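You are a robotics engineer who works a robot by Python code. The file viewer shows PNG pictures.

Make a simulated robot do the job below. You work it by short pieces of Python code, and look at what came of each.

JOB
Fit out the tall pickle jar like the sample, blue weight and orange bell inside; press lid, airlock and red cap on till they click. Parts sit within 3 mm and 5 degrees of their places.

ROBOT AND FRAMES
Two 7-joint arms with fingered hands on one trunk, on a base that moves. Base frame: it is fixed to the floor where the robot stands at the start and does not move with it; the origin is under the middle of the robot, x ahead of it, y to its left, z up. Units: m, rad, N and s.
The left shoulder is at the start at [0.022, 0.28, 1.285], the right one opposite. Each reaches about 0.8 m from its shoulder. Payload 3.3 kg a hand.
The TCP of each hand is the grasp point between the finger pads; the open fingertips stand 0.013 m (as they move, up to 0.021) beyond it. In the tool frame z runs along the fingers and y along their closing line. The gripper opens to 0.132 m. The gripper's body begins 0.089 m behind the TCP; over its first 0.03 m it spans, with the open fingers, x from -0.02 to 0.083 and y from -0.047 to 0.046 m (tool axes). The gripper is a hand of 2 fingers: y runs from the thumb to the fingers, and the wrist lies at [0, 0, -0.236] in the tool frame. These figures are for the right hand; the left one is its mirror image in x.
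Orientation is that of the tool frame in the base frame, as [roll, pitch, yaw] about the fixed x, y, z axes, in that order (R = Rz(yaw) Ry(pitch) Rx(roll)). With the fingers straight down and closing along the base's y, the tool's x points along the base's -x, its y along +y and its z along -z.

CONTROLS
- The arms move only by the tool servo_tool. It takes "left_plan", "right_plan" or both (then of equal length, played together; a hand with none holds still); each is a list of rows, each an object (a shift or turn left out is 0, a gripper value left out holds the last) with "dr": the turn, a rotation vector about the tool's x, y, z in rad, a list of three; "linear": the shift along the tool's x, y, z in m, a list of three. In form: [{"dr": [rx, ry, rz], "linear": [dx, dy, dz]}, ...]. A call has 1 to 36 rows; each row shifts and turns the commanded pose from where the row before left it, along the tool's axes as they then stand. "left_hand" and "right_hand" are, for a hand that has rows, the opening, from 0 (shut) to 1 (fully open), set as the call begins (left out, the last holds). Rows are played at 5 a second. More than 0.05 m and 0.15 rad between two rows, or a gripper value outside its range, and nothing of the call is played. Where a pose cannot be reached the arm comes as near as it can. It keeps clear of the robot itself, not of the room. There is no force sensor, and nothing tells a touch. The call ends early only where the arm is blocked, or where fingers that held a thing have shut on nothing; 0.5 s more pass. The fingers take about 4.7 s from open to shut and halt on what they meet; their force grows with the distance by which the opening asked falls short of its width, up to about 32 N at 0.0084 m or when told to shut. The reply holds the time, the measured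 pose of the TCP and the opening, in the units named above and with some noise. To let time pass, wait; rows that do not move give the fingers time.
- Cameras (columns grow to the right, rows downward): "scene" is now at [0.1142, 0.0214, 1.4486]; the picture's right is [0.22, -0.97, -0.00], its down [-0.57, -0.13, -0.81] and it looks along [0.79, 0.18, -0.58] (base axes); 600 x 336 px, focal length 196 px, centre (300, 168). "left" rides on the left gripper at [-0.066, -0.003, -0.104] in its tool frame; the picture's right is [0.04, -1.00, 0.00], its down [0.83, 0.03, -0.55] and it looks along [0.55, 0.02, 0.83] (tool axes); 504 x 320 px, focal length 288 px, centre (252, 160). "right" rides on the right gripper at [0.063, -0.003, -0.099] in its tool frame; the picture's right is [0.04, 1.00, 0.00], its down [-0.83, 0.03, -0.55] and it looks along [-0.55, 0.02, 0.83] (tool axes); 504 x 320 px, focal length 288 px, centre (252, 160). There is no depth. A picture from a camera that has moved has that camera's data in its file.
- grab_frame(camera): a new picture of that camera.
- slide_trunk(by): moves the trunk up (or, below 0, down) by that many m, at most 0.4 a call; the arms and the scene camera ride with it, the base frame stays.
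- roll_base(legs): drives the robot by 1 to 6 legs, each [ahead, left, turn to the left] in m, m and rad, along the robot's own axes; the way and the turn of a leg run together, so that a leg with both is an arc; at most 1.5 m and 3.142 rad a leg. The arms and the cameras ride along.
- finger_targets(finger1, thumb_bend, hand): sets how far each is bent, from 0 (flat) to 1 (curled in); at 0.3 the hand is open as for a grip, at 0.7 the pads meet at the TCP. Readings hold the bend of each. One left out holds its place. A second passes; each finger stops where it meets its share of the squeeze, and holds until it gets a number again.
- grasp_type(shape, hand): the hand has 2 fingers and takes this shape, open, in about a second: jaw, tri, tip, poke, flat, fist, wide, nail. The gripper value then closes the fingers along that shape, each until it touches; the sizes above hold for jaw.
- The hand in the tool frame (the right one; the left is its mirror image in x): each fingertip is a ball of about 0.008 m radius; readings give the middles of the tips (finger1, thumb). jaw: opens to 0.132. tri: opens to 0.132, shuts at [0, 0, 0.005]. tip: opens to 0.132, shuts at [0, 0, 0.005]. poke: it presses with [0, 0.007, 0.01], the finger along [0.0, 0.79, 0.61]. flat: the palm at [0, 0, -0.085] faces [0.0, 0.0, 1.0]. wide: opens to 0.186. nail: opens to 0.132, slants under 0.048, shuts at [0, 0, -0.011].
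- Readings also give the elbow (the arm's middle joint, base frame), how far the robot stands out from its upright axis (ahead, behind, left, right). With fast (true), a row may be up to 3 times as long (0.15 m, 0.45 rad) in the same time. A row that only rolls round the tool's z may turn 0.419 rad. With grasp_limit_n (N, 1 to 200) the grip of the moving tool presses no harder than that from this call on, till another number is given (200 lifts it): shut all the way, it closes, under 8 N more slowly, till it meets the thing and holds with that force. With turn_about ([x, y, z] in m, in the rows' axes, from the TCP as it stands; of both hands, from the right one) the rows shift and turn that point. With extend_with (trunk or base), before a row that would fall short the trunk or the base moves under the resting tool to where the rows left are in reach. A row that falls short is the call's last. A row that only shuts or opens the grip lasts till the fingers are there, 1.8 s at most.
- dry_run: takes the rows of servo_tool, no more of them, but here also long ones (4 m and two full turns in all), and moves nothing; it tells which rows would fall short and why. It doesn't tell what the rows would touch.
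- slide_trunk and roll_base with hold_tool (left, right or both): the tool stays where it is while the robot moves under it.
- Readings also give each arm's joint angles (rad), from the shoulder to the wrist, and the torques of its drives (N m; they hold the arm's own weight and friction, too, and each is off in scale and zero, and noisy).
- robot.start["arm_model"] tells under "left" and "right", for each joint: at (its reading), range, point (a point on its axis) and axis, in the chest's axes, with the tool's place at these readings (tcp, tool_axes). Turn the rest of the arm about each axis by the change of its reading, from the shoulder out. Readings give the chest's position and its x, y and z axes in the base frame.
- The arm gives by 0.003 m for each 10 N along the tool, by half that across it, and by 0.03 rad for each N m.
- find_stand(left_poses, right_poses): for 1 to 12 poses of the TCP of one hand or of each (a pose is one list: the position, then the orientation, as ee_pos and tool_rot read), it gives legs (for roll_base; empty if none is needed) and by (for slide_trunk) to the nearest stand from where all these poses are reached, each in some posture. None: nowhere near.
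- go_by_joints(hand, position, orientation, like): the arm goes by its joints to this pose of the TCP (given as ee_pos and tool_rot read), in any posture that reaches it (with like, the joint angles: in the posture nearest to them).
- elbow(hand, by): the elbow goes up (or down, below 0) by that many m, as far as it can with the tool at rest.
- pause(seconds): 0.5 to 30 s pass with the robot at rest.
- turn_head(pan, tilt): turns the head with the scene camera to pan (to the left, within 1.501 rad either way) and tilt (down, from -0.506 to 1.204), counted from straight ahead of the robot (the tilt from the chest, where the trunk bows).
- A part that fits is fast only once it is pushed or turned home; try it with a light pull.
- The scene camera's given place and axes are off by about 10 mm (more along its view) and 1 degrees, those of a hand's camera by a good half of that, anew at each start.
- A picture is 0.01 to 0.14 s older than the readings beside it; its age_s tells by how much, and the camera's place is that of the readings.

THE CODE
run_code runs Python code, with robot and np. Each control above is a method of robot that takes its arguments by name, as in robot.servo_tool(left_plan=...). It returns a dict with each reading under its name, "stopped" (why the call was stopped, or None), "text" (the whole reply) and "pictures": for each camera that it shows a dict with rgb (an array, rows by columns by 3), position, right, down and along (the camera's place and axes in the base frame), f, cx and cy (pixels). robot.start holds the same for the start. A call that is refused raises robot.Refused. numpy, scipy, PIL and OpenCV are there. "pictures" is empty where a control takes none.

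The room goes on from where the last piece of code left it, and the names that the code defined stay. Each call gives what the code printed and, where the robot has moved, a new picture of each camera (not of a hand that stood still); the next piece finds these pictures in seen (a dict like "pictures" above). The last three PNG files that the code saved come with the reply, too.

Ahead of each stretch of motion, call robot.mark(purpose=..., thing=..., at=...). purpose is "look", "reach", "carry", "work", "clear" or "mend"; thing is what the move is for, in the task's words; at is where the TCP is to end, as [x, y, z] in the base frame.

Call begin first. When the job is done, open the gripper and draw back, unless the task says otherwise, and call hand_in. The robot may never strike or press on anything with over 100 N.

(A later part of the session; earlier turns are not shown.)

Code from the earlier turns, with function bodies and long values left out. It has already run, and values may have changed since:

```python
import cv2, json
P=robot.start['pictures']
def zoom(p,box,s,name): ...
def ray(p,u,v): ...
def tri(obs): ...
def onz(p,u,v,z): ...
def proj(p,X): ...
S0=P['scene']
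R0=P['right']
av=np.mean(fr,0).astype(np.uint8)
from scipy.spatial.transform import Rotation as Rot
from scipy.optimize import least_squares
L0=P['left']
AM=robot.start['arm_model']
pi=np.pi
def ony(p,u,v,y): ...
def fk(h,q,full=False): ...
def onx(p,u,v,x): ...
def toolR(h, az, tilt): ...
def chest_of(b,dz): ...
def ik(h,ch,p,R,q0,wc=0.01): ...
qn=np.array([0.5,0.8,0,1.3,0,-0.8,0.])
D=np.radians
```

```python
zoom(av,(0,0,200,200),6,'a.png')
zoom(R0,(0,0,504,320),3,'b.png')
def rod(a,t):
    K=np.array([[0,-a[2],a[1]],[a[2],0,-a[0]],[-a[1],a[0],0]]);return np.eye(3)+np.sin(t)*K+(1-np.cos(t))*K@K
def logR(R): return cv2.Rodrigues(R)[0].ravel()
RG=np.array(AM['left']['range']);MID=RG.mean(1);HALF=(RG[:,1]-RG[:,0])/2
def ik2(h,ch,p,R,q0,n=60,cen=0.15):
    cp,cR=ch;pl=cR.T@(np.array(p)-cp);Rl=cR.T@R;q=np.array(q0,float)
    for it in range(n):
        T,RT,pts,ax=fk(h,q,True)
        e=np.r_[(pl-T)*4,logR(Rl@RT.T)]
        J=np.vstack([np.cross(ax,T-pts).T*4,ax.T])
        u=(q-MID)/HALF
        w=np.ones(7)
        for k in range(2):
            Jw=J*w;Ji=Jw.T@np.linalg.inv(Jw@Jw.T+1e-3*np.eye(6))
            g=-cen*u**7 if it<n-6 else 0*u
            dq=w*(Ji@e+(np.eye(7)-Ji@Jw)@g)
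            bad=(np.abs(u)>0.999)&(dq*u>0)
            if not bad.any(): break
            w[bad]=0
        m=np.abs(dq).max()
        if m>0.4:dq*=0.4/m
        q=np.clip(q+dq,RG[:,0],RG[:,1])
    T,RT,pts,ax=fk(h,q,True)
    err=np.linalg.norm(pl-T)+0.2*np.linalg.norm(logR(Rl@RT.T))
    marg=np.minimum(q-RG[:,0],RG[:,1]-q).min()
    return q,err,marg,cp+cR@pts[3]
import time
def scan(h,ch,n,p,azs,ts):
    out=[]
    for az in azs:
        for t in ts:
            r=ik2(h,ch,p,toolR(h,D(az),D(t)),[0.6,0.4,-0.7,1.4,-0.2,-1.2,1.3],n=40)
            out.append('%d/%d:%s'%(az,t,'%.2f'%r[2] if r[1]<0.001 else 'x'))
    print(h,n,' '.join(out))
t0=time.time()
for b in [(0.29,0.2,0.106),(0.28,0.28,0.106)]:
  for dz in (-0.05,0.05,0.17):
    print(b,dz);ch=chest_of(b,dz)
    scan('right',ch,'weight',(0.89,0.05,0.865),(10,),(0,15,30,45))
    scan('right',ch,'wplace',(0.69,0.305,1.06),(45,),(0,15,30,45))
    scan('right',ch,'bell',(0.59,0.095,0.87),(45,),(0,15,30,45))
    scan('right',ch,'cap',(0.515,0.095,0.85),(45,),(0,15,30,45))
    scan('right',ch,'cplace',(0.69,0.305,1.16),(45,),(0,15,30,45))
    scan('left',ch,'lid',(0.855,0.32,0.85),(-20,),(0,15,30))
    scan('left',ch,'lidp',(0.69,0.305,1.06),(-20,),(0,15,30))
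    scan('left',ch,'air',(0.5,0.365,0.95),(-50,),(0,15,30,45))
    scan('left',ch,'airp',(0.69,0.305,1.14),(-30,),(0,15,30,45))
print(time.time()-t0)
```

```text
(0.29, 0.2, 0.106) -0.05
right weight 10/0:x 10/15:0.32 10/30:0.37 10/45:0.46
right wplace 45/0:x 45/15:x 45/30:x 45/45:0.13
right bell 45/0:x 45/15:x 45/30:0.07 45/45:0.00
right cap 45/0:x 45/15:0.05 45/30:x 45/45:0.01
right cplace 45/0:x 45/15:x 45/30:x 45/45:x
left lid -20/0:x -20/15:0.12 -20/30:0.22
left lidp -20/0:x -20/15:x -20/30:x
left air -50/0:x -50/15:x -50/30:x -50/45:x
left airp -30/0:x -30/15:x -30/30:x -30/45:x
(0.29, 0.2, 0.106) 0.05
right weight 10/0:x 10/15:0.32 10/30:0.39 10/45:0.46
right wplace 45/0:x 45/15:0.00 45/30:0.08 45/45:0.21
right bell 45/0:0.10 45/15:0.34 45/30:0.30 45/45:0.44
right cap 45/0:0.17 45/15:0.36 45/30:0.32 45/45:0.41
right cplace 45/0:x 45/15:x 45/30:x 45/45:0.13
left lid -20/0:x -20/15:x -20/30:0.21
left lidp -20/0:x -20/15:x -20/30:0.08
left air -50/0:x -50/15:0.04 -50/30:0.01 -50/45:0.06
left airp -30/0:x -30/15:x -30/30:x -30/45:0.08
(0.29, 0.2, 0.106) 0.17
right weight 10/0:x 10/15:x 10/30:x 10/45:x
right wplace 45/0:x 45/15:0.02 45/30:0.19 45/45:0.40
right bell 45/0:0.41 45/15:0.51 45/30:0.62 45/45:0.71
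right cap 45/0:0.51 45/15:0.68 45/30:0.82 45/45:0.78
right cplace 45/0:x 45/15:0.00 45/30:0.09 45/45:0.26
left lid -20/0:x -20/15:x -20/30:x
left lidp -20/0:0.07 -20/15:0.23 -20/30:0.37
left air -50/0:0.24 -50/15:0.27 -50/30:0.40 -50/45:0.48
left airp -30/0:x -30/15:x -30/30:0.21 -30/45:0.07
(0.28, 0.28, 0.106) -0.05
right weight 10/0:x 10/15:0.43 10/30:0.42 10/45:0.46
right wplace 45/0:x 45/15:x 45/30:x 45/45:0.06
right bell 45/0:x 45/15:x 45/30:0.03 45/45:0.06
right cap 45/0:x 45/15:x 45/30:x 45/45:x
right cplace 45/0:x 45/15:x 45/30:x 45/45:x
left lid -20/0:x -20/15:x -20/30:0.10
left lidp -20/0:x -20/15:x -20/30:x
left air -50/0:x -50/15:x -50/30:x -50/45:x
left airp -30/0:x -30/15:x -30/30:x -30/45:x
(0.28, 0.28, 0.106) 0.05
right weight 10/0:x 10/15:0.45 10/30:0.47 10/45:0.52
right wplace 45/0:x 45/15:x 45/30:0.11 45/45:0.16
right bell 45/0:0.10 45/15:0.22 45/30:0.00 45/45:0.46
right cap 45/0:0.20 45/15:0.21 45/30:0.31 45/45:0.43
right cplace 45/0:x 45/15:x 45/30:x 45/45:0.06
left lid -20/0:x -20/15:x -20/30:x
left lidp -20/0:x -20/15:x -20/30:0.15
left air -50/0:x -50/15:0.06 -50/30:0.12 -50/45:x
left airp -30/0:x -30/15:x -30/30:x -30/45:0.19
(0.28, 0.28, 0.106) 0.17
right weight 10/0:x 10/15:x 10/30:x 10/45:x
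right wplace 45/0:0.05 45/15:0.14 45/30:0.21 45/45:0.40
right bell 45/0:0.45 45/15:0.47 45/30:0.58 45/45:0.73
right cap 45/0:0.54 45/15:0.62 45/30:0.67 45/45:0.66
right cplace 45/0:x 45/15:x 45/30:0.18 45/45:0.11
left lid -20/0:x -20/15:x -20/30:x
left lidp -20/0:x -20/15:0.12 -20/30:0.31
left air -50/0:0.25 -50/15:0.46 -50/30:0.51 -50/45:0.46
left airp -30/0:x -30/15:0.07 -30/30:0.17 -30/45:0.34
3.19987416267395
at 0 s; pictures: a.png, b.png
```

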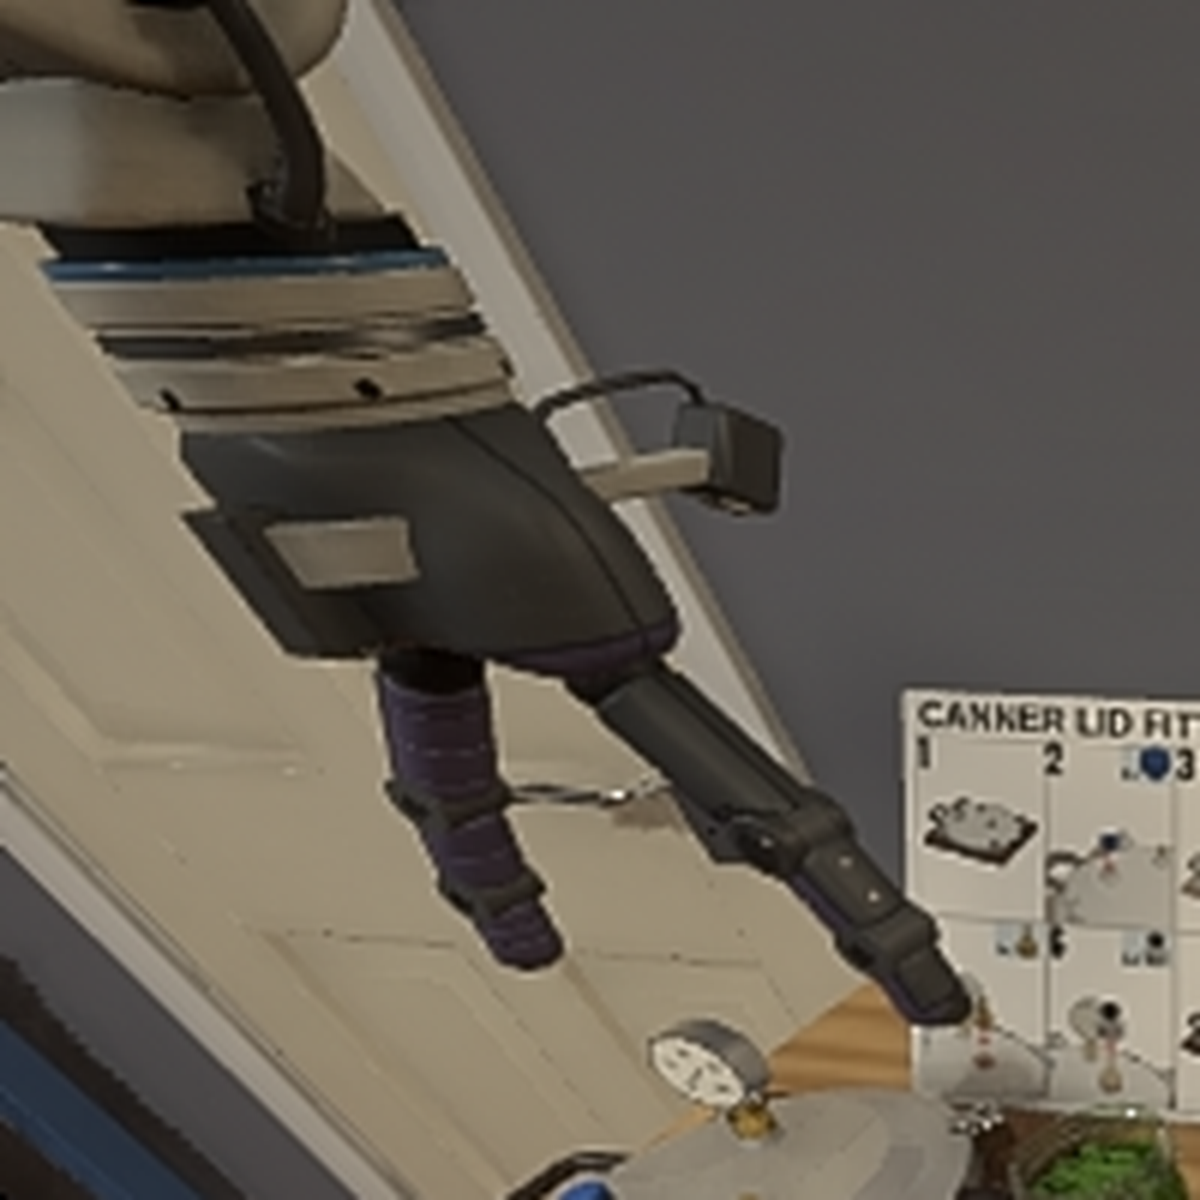

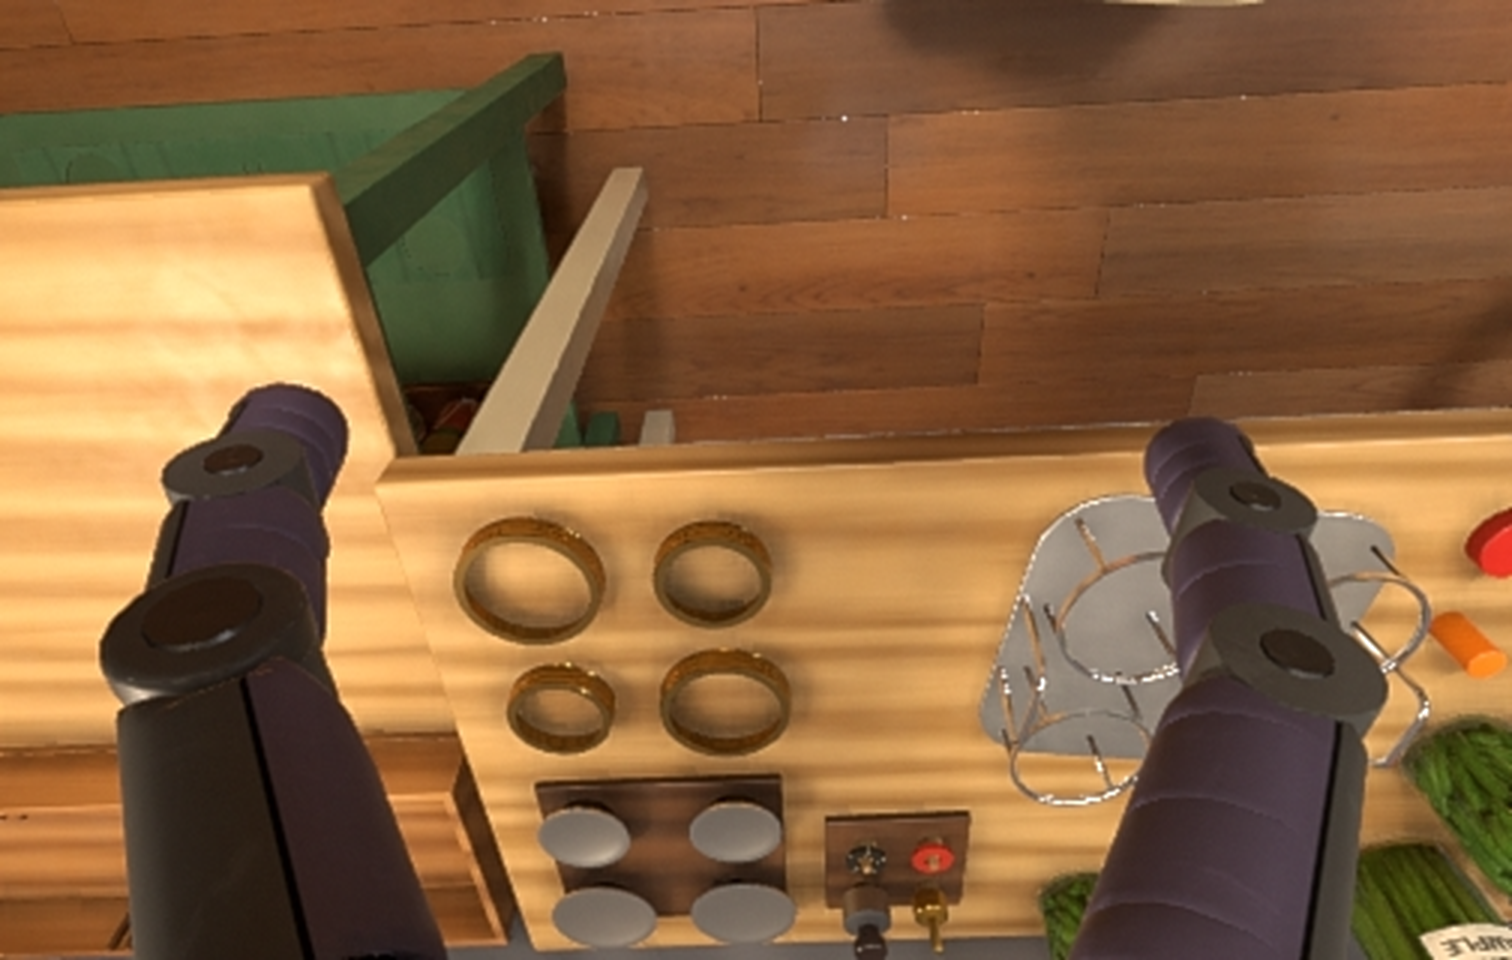

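```python
for z in (0.82,0.84):
    a=onz(R0,126,162,z);b=onz(R0,503,145,z);print(a,b,'x at y=.26',a[0]+(b[0]-a[0])*(0.26-a[1])/(b[1]-a[1]))
    a=onz(R0,178,316.5,z);b=onz(R0,345,312.5,z);print('back',a,b)
print('leg foot',onz(R0,214,56,0),onz(R0,204,56,0),onz(R0,224,137,0))
print('left leg foot',onz(S0,168,317,0))
zoom(av,(400,150,600,336),6,'a.png')
zoom(av,(20,150,220,336),6,'b.png')
```

```text
[ 0.5045 -0.5906  0.82  ] [0.443  0.0751 0.82  ] x at y=.26 0.4259540154774996
back [ 1.0285 -0.5502  0.82  ] [ 0.9902 -0.0836  0.82  ]
[ 0.4907 -0.5806  0.84  ] [0.432  0.0545 0.84  ] x at y=.26 0.413049212505943
back [ 0.9905 -0.542   0.84  ] [ 0.954 -0.097  0.84 ]
leg foot [ 0.5144 -0.5208  0.    ] [ 0.5161 -0.5629  0.    ] [ 0.9021 -0.4843  0.    ]
left leg foot [0.3721 0.9175 0.    ]
at 0 s; pictures: a.png, b.png
```

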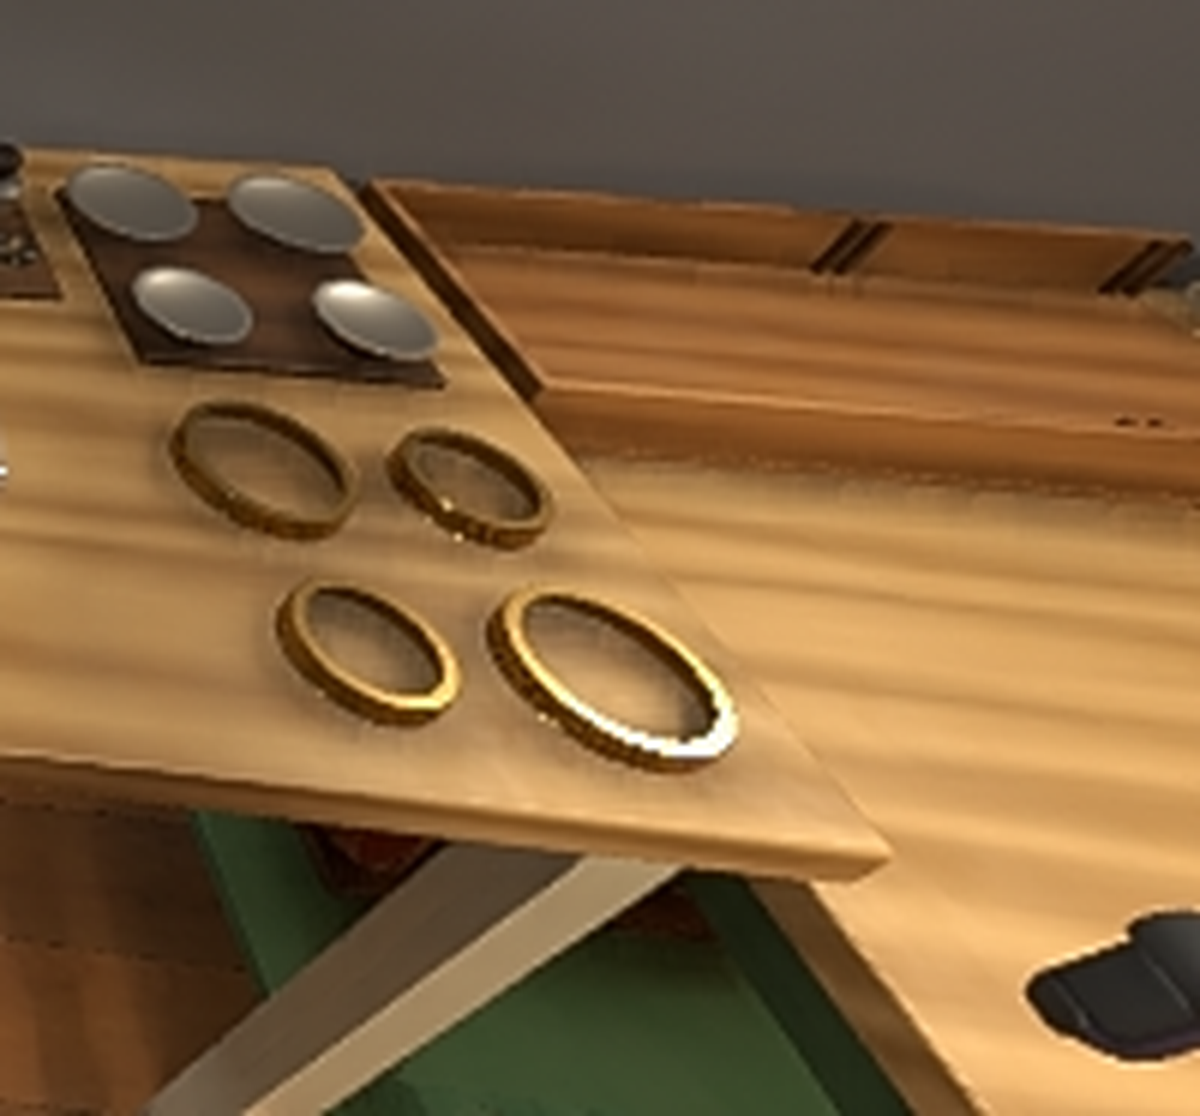

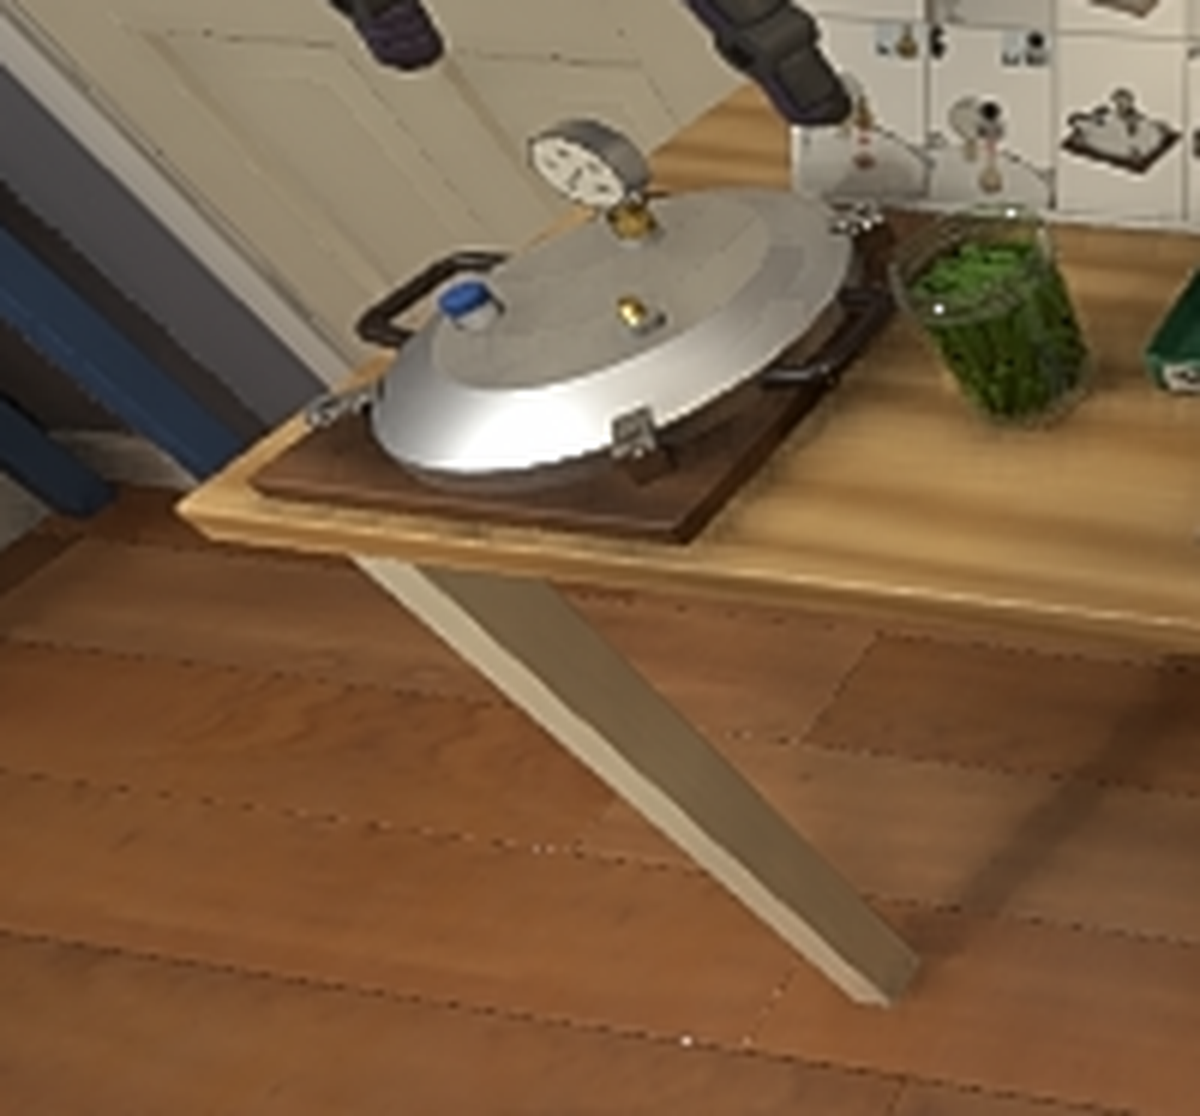

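```python
LOG=[]
ST=dict(robot.start)
def upd(r):
    global ST
    ST.update({k:v for k,v in r.items() if k!='pictures'})
    if r.get('stopped'): print('STOPPED',r['stopped'])
    return r
def snap(cam,tag,n=6):
    ps=[robot.grab_frame(camera=cam)['pictures'][cam] for i in range(n)]
    p=dict(ps[-1]);p['rgb']=np.round(np.mean([a['rgb'].astype(float) for a in ps],0)).astype(np.uint8)
    for k in ('position','right','down','along'): p[k]=np.mean([a[k] for a in ps],0)
    p['sd']=(np.std([a['position'] for a in ps],0),np.std([a['along'] for a in ps],0))
    p['cam']=cam;p['tag']=tag;p['st']={k:v for k,v in ST.items() if k not in('pictures','arm_model','text')}
    F[tag]=p;return p
F={}
S0['cam']='scene';S0['rgb']=av;R0['cam']='right';L0['cam']='left';F.update(s0=S0,r0=R0,l0=L0)
for p in (S0,R0,L0): p['st']=dict(robot.start)
th=0.097
al=Rot.from_euler('z',-th/2-0.003).apply([0.28,0.24,0])
robot.mark(purpose='reach',thing='blue weight',at=[0.88,0.05,0.865])
r=upd(robot.roll_base(legs=[[float(al[0]),float(al[1]),th]]));print(r['text'])
r=upd(robot.turn_head(pan=0.0,tilt=0.95))
for c,t in (('scene','s1'),('right','r1'),('left','l1')):
    p=snap(c,t);print(t,p['position'],p['sd'])
zoom(F['s1'],(150,60,480,336),4,'a.png')
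zoom(F['r1'],(0,0,504,320),3,'b.png')
```

```text
STOPPED stopped in leg 1: the robot was blocked; the commanded pose is now the measured one
t: 4.1
left_ee_pos: [0.5632, 0.6566, 1.2425]
left_tool_rot: [3.139, -0.003, -3.048]
left_finger_gap: 0.1318
left_shape: jaw
left_bend: [0.3, 0.3]
left_fingertips: [[0.0001, 0.0742, 0.0055], [-0.0001, -0.0751, 0.0053]]
left_joint angles: [2.532, -0.267, 1.874, 1.7, 1.459, 0.902, -1.337]
left_joint torques: [10.38, -1.23, -2.81, -2.85, 0.02, -0.01, 0.04]
left_elbow: [0.4466, 0.4744, 1.5157]
right_ee_pos: [0.5698, -0.1163, 1.154]
right_tool_rot: [3.138, -0.001, -3.049]
right_finger_gap: 0.132
right_shape: jaw
right_bend: [0.3, 0.3]
right_fingertips: [[-0.0006, 0.0745, 0.005], [0.0001, -0.0742, 0.006]]
right_joint angles: [-0.143, 2.323, 0.48, 2.295, -1.171, 0.691, 1.119]
right_joint torques: [6.29, 5.66, 3.64, -3.23, 0.02, 0.0, 0.0]
right_elbow: [0.3929, -0.2465, 1.4886]
trunk travel left (down, up): [-0.566, 0.195]
robot x, y, heading: [0.2716, 0.2274, 0.093]
stands out: [0.423, 0.297, 0.482, 0.558]
chest position: [0.2759, 0.2277, 1.2832]
chest axes: [[0.9956, 0.093, -0.011], [-0.093, 0.9957, 0.0006], [0.011, 0.0004, 0.9999]]
head pan, tilt: [0.225, 0.616]
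stopped in leg 1: the robot was blocked; the commanded pose is now the measured one
s1 [0.368  0.2371 1.4182] (array([0., 0., 0.]), array([0., 0., 0.]))
r1 [ 0.5077 -0.1252  1.2536] (array([0., 0., 0.]), array([0., 0., 0.]))
l1 [0.6322 0.6602 1.346 ] (array([0., 0., 0.]), array([0., 0., 0.]))
at 5 s; pictures: scene, right, left, a.png, b.png
```

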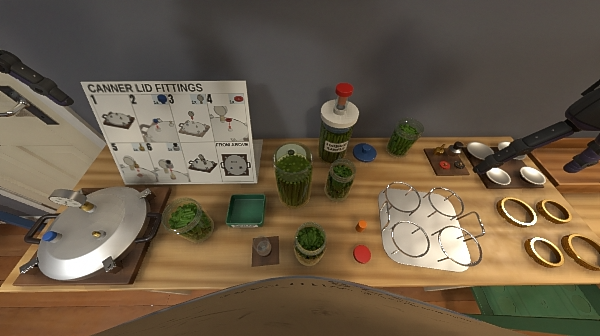

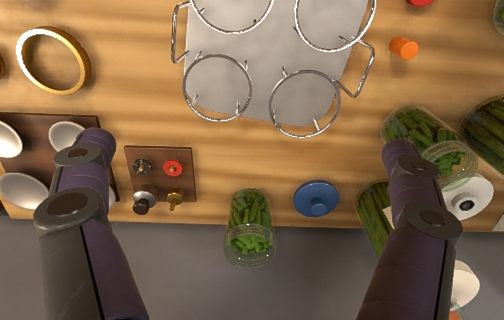

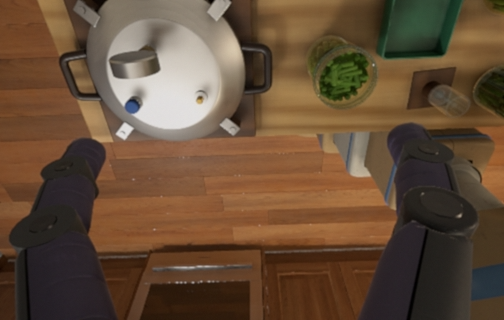

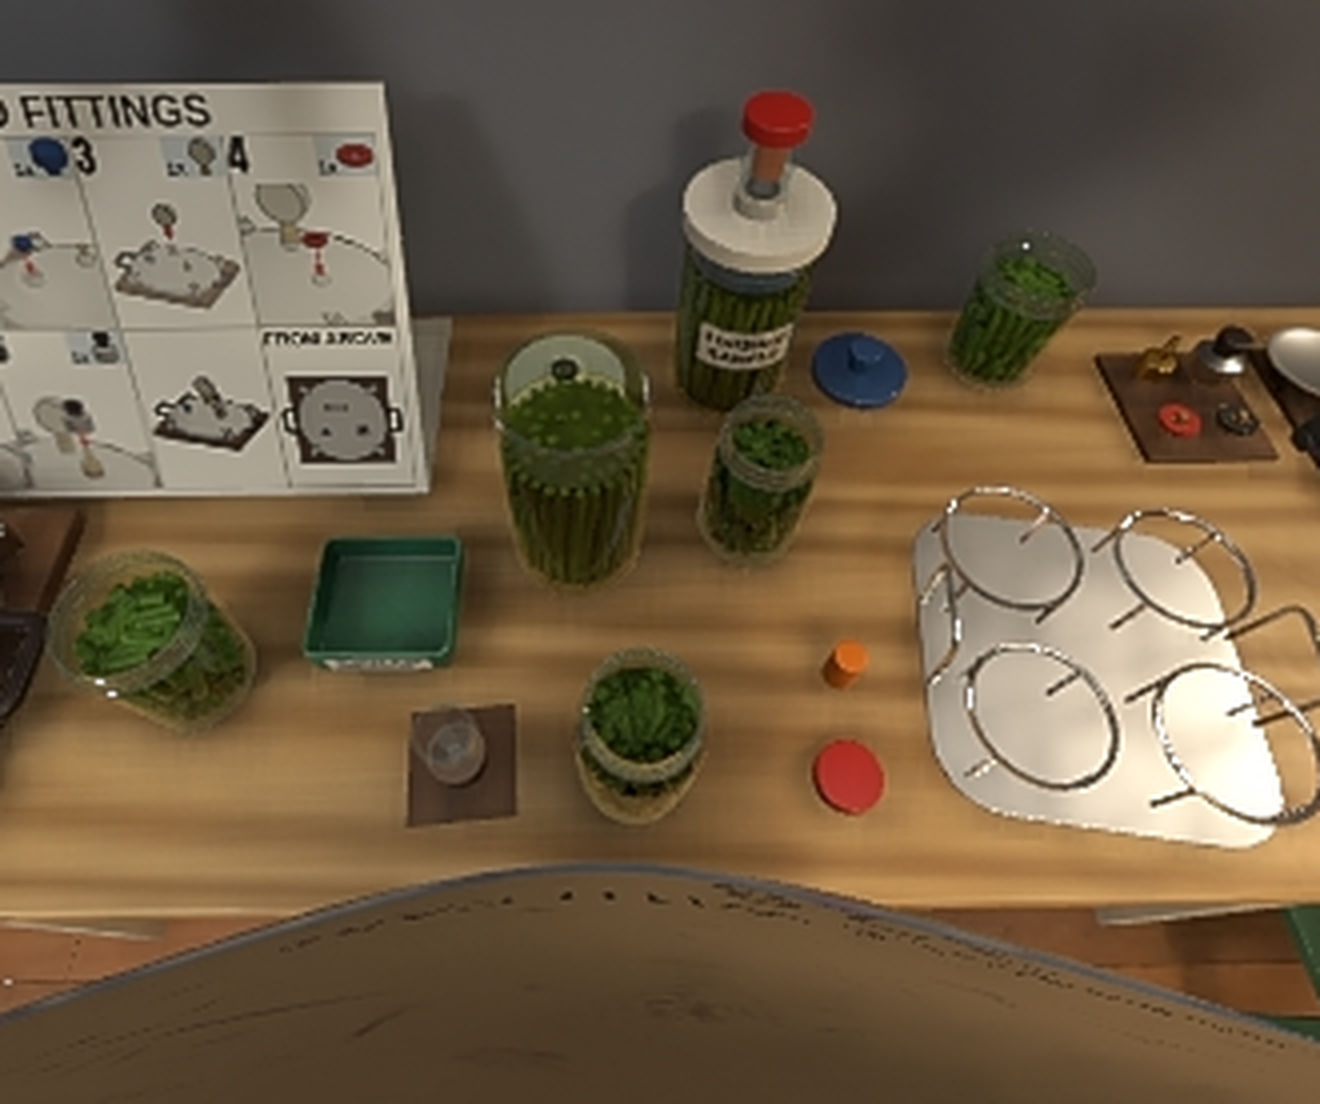

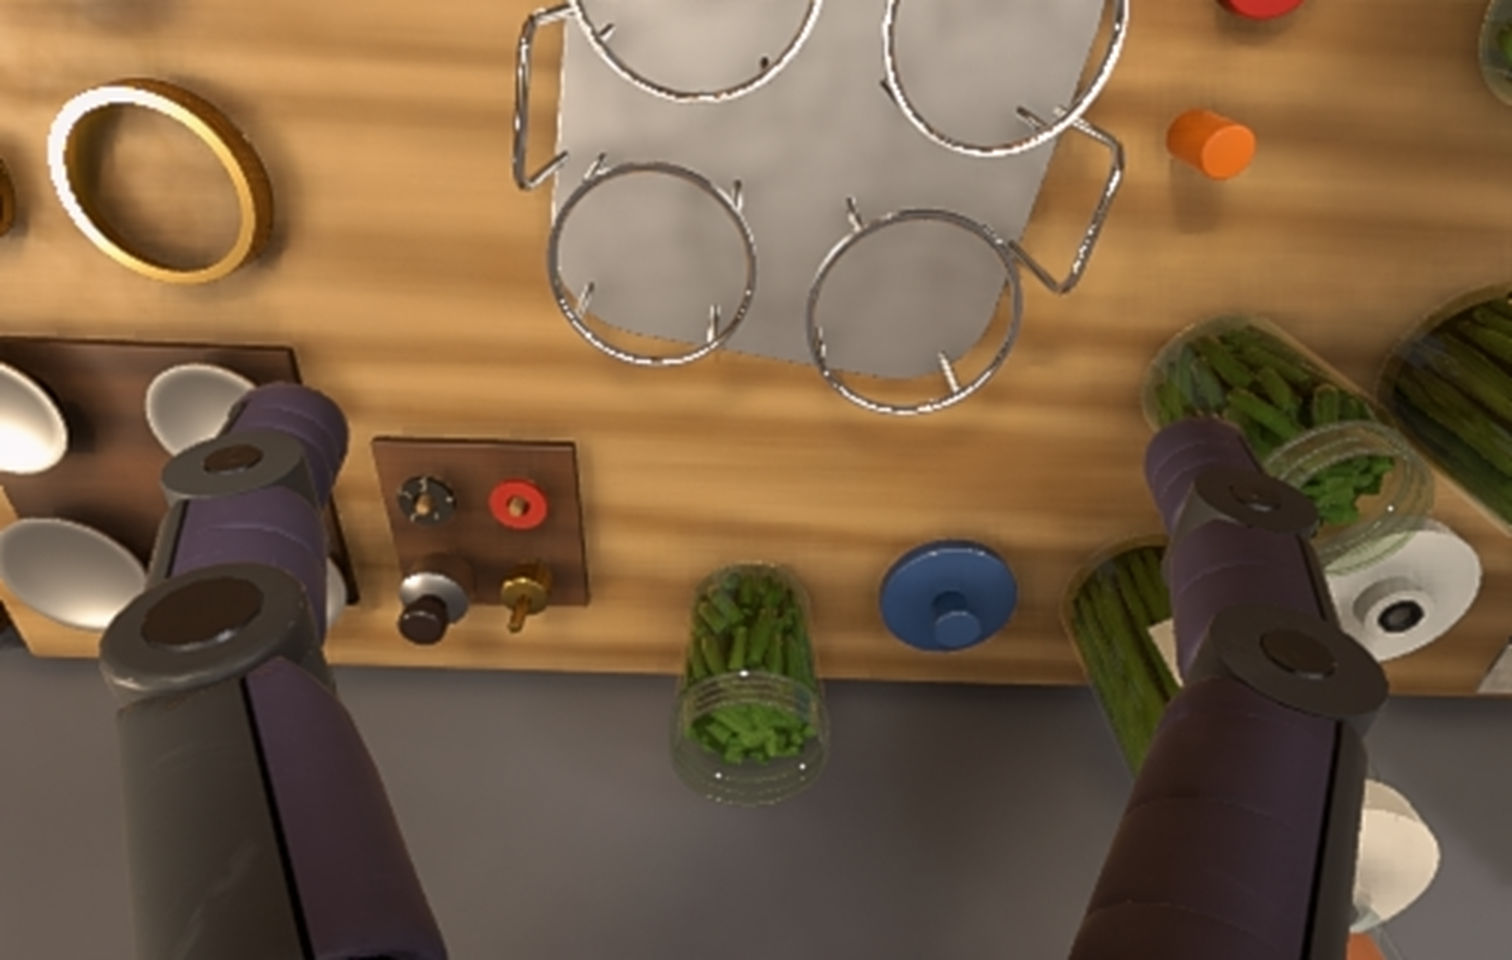

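```python
zoom(F['l1'],(280,0,504,220),6,'a.png')
zoom(F['s1'],(260,70,390,215),9,'b.png')
zoom(F['r1'],(280,130,504,320),6,'c.png')
print(ST['text'])
```

```text
t: 5.3
left_ee_pos: [0.5634, 0.6566, 1.2425]
left_tool_rot: [3.139, -0.003, -3.048]
left_finger_gap: 0.1318
left_shape: jaw
left_bend: [0.3, 0.3]
left_fingertips: [[0.0001, 0.0742, 0.0055], [-0.0001, -0.0751, 0.0053]]
left_joint angles: [2.532, -0.267, 1.874, 1.7, 1.459, 0.902, -1.337]
left_joint torques: [9.78, -0.96, -3.09, -2.85, 0.02, -0.03, 0.02]
left_elbow: [0.4466, 0.4744, 1.5157]
right_ee_pos: [0.5699, -0.1162, 1.154]
right_tool_rot: [3.138, -0.001, -3.049]
right_finger_gap: 0.132
right_shape: jaw
right_bend: [0.3, 0.3]
right_fingertips: [[-0.0006, 0.0745, 0.005], [0.0001, -0.0742, 0.006]]
right_joint angles: [-0.145, 2.323, 0.48, 2.295, -1.171, 0.691, 1.119]
right_joint torques: [6.01, 6.16, 3.73, -3.31, 0.02, 0.0, -0.01]
right_elbow: [0.3939, -0.2463, 1.4865]
trunk travel left (down, up): [-0.566, 0.195]
robot x, y, heading: [0.2716, 0.2274, 0.093]
stands out: [0.424, 0.297, 0.482, 0.558]
chest position: [0.2759, 0.2277, 1.2832]
chest axes: [[0.9956, 0.093, -0.011], [-0.093, 0.9957, 0.0007], [0.011, 0.0004, 0.9999]]
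head pan, tilt: [0.0, 0.948]
at 5 s; pictures: a.png, b.png, c.png
```

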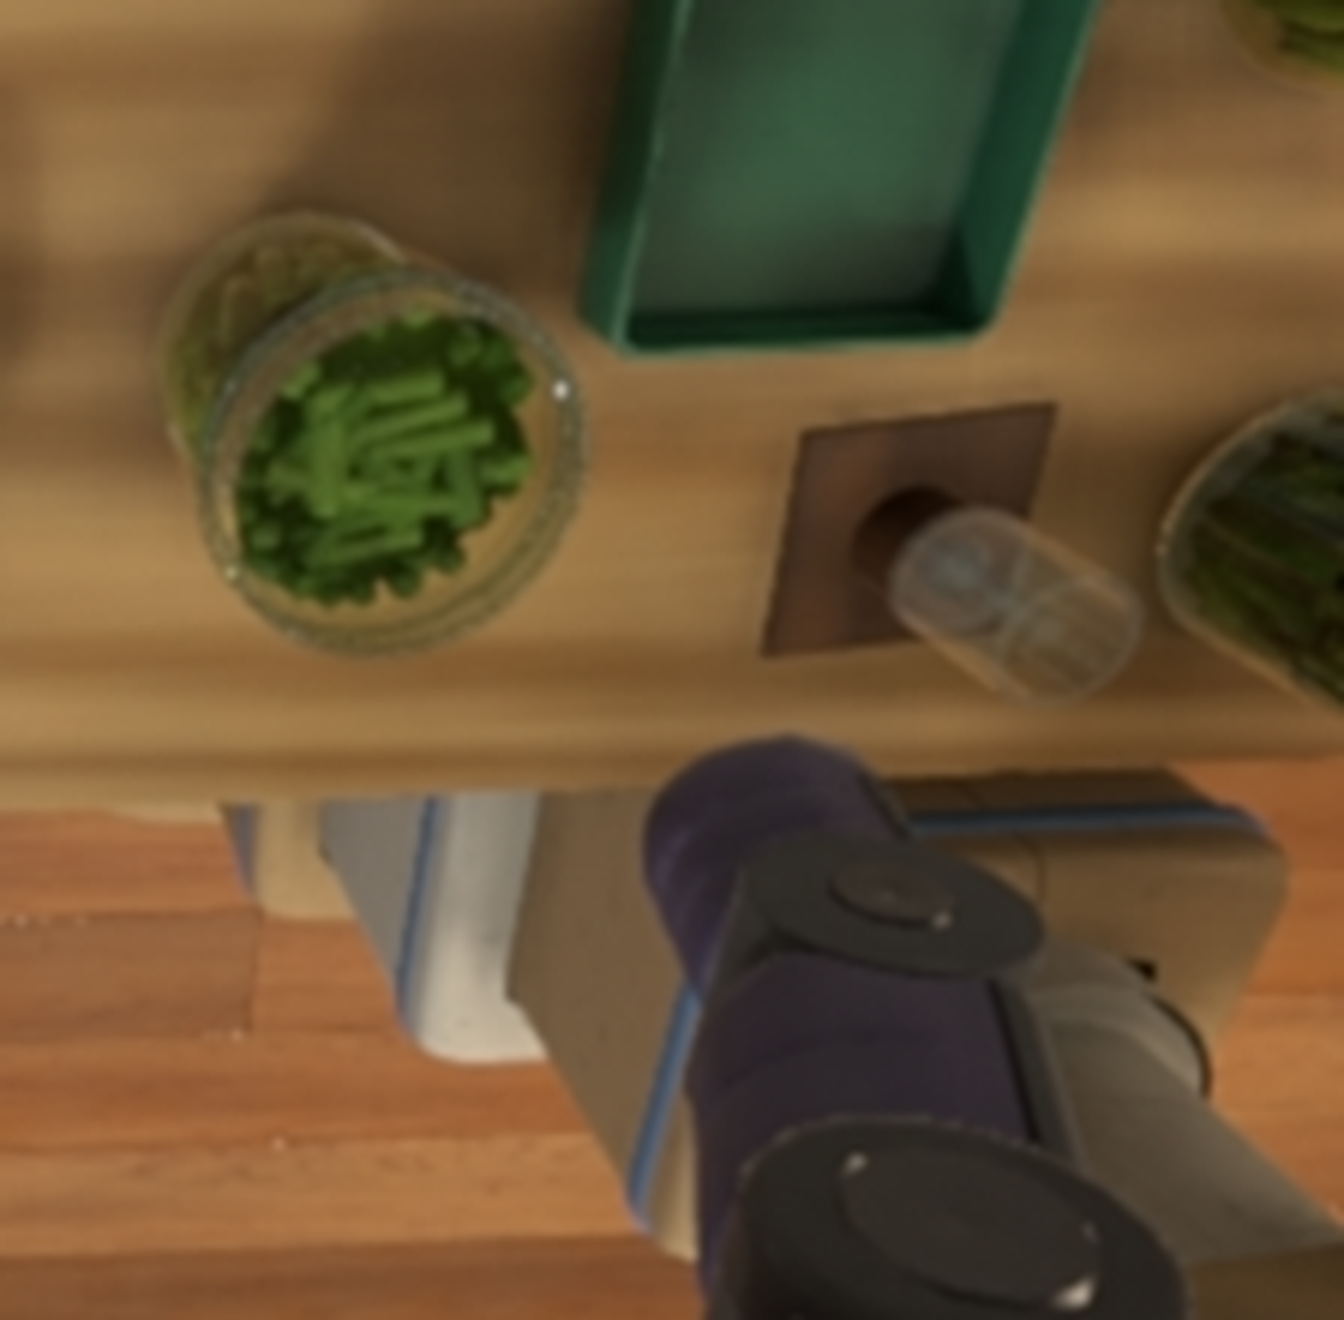

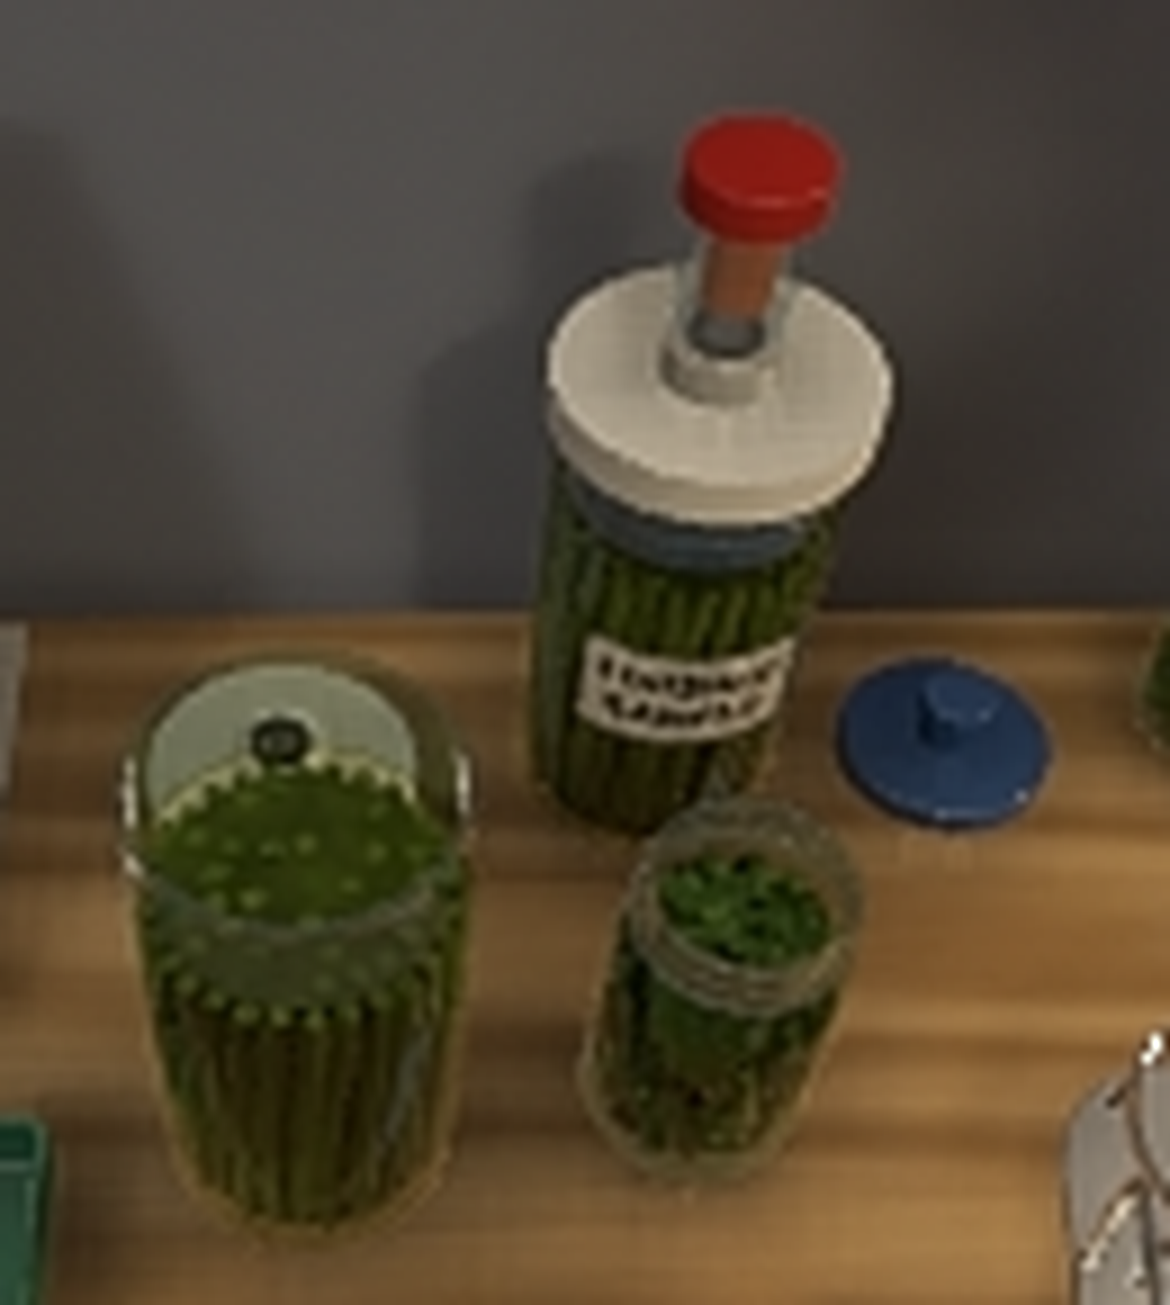

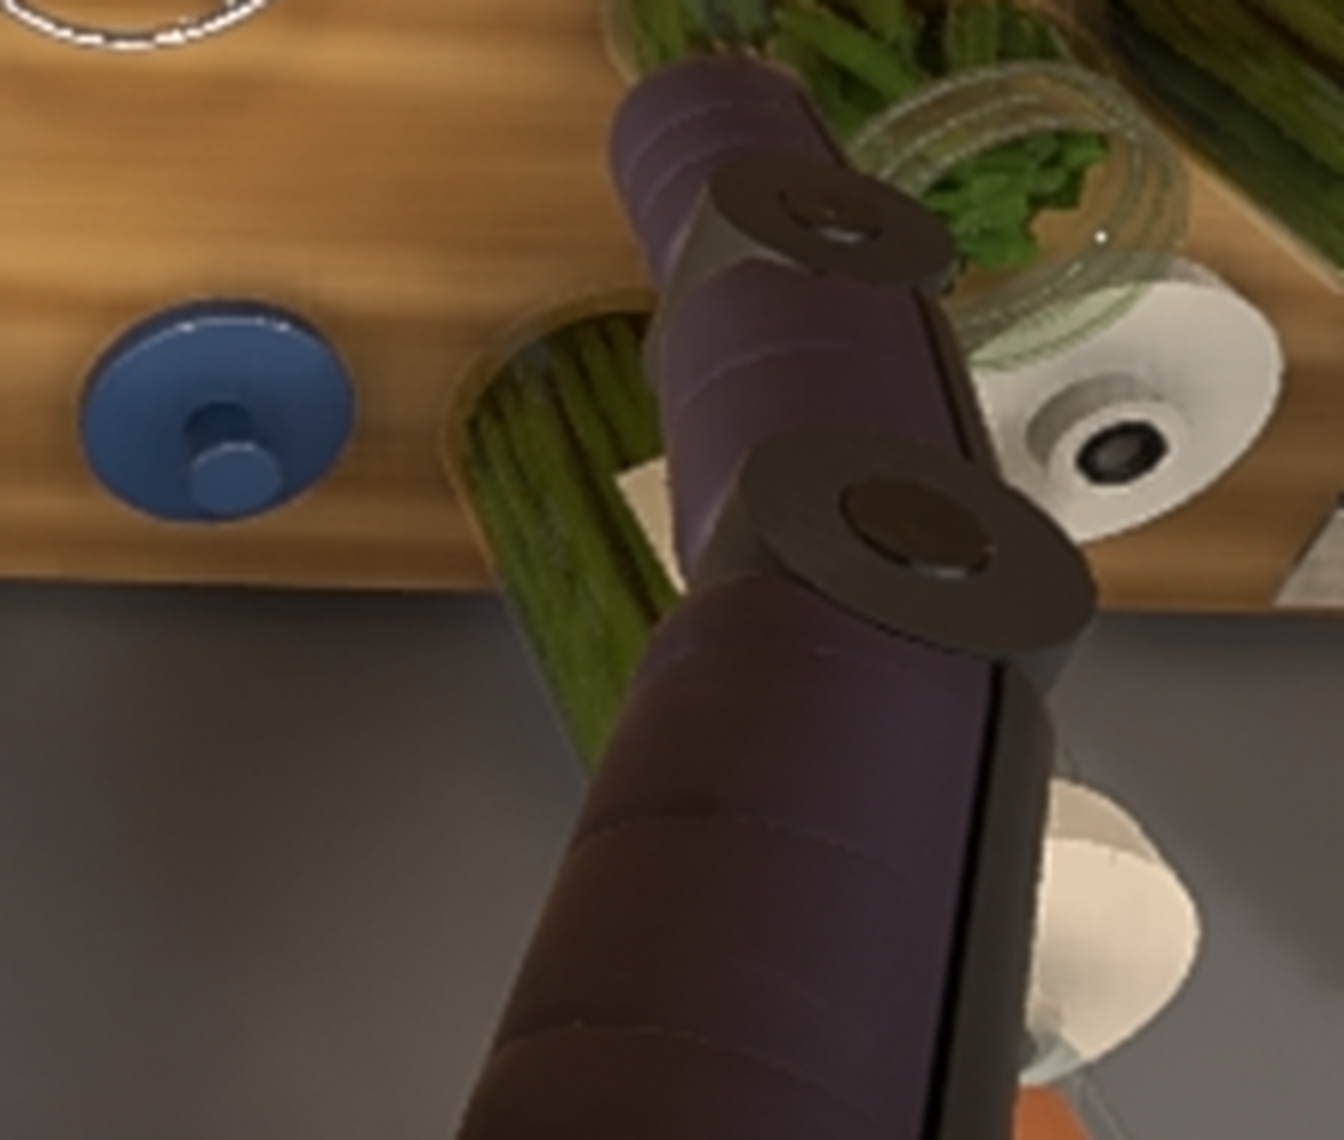

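```python
zoom(F['s1'],(400,110,600,300),7,'a.png')
zoom(F['s1'],(0,150,300,310),5,'b.png')
zoom(F['l1'],(30,0,300,160),5,'c.png')
```

```text
at 5 s; pictures: a.png, b.png, c.png
```

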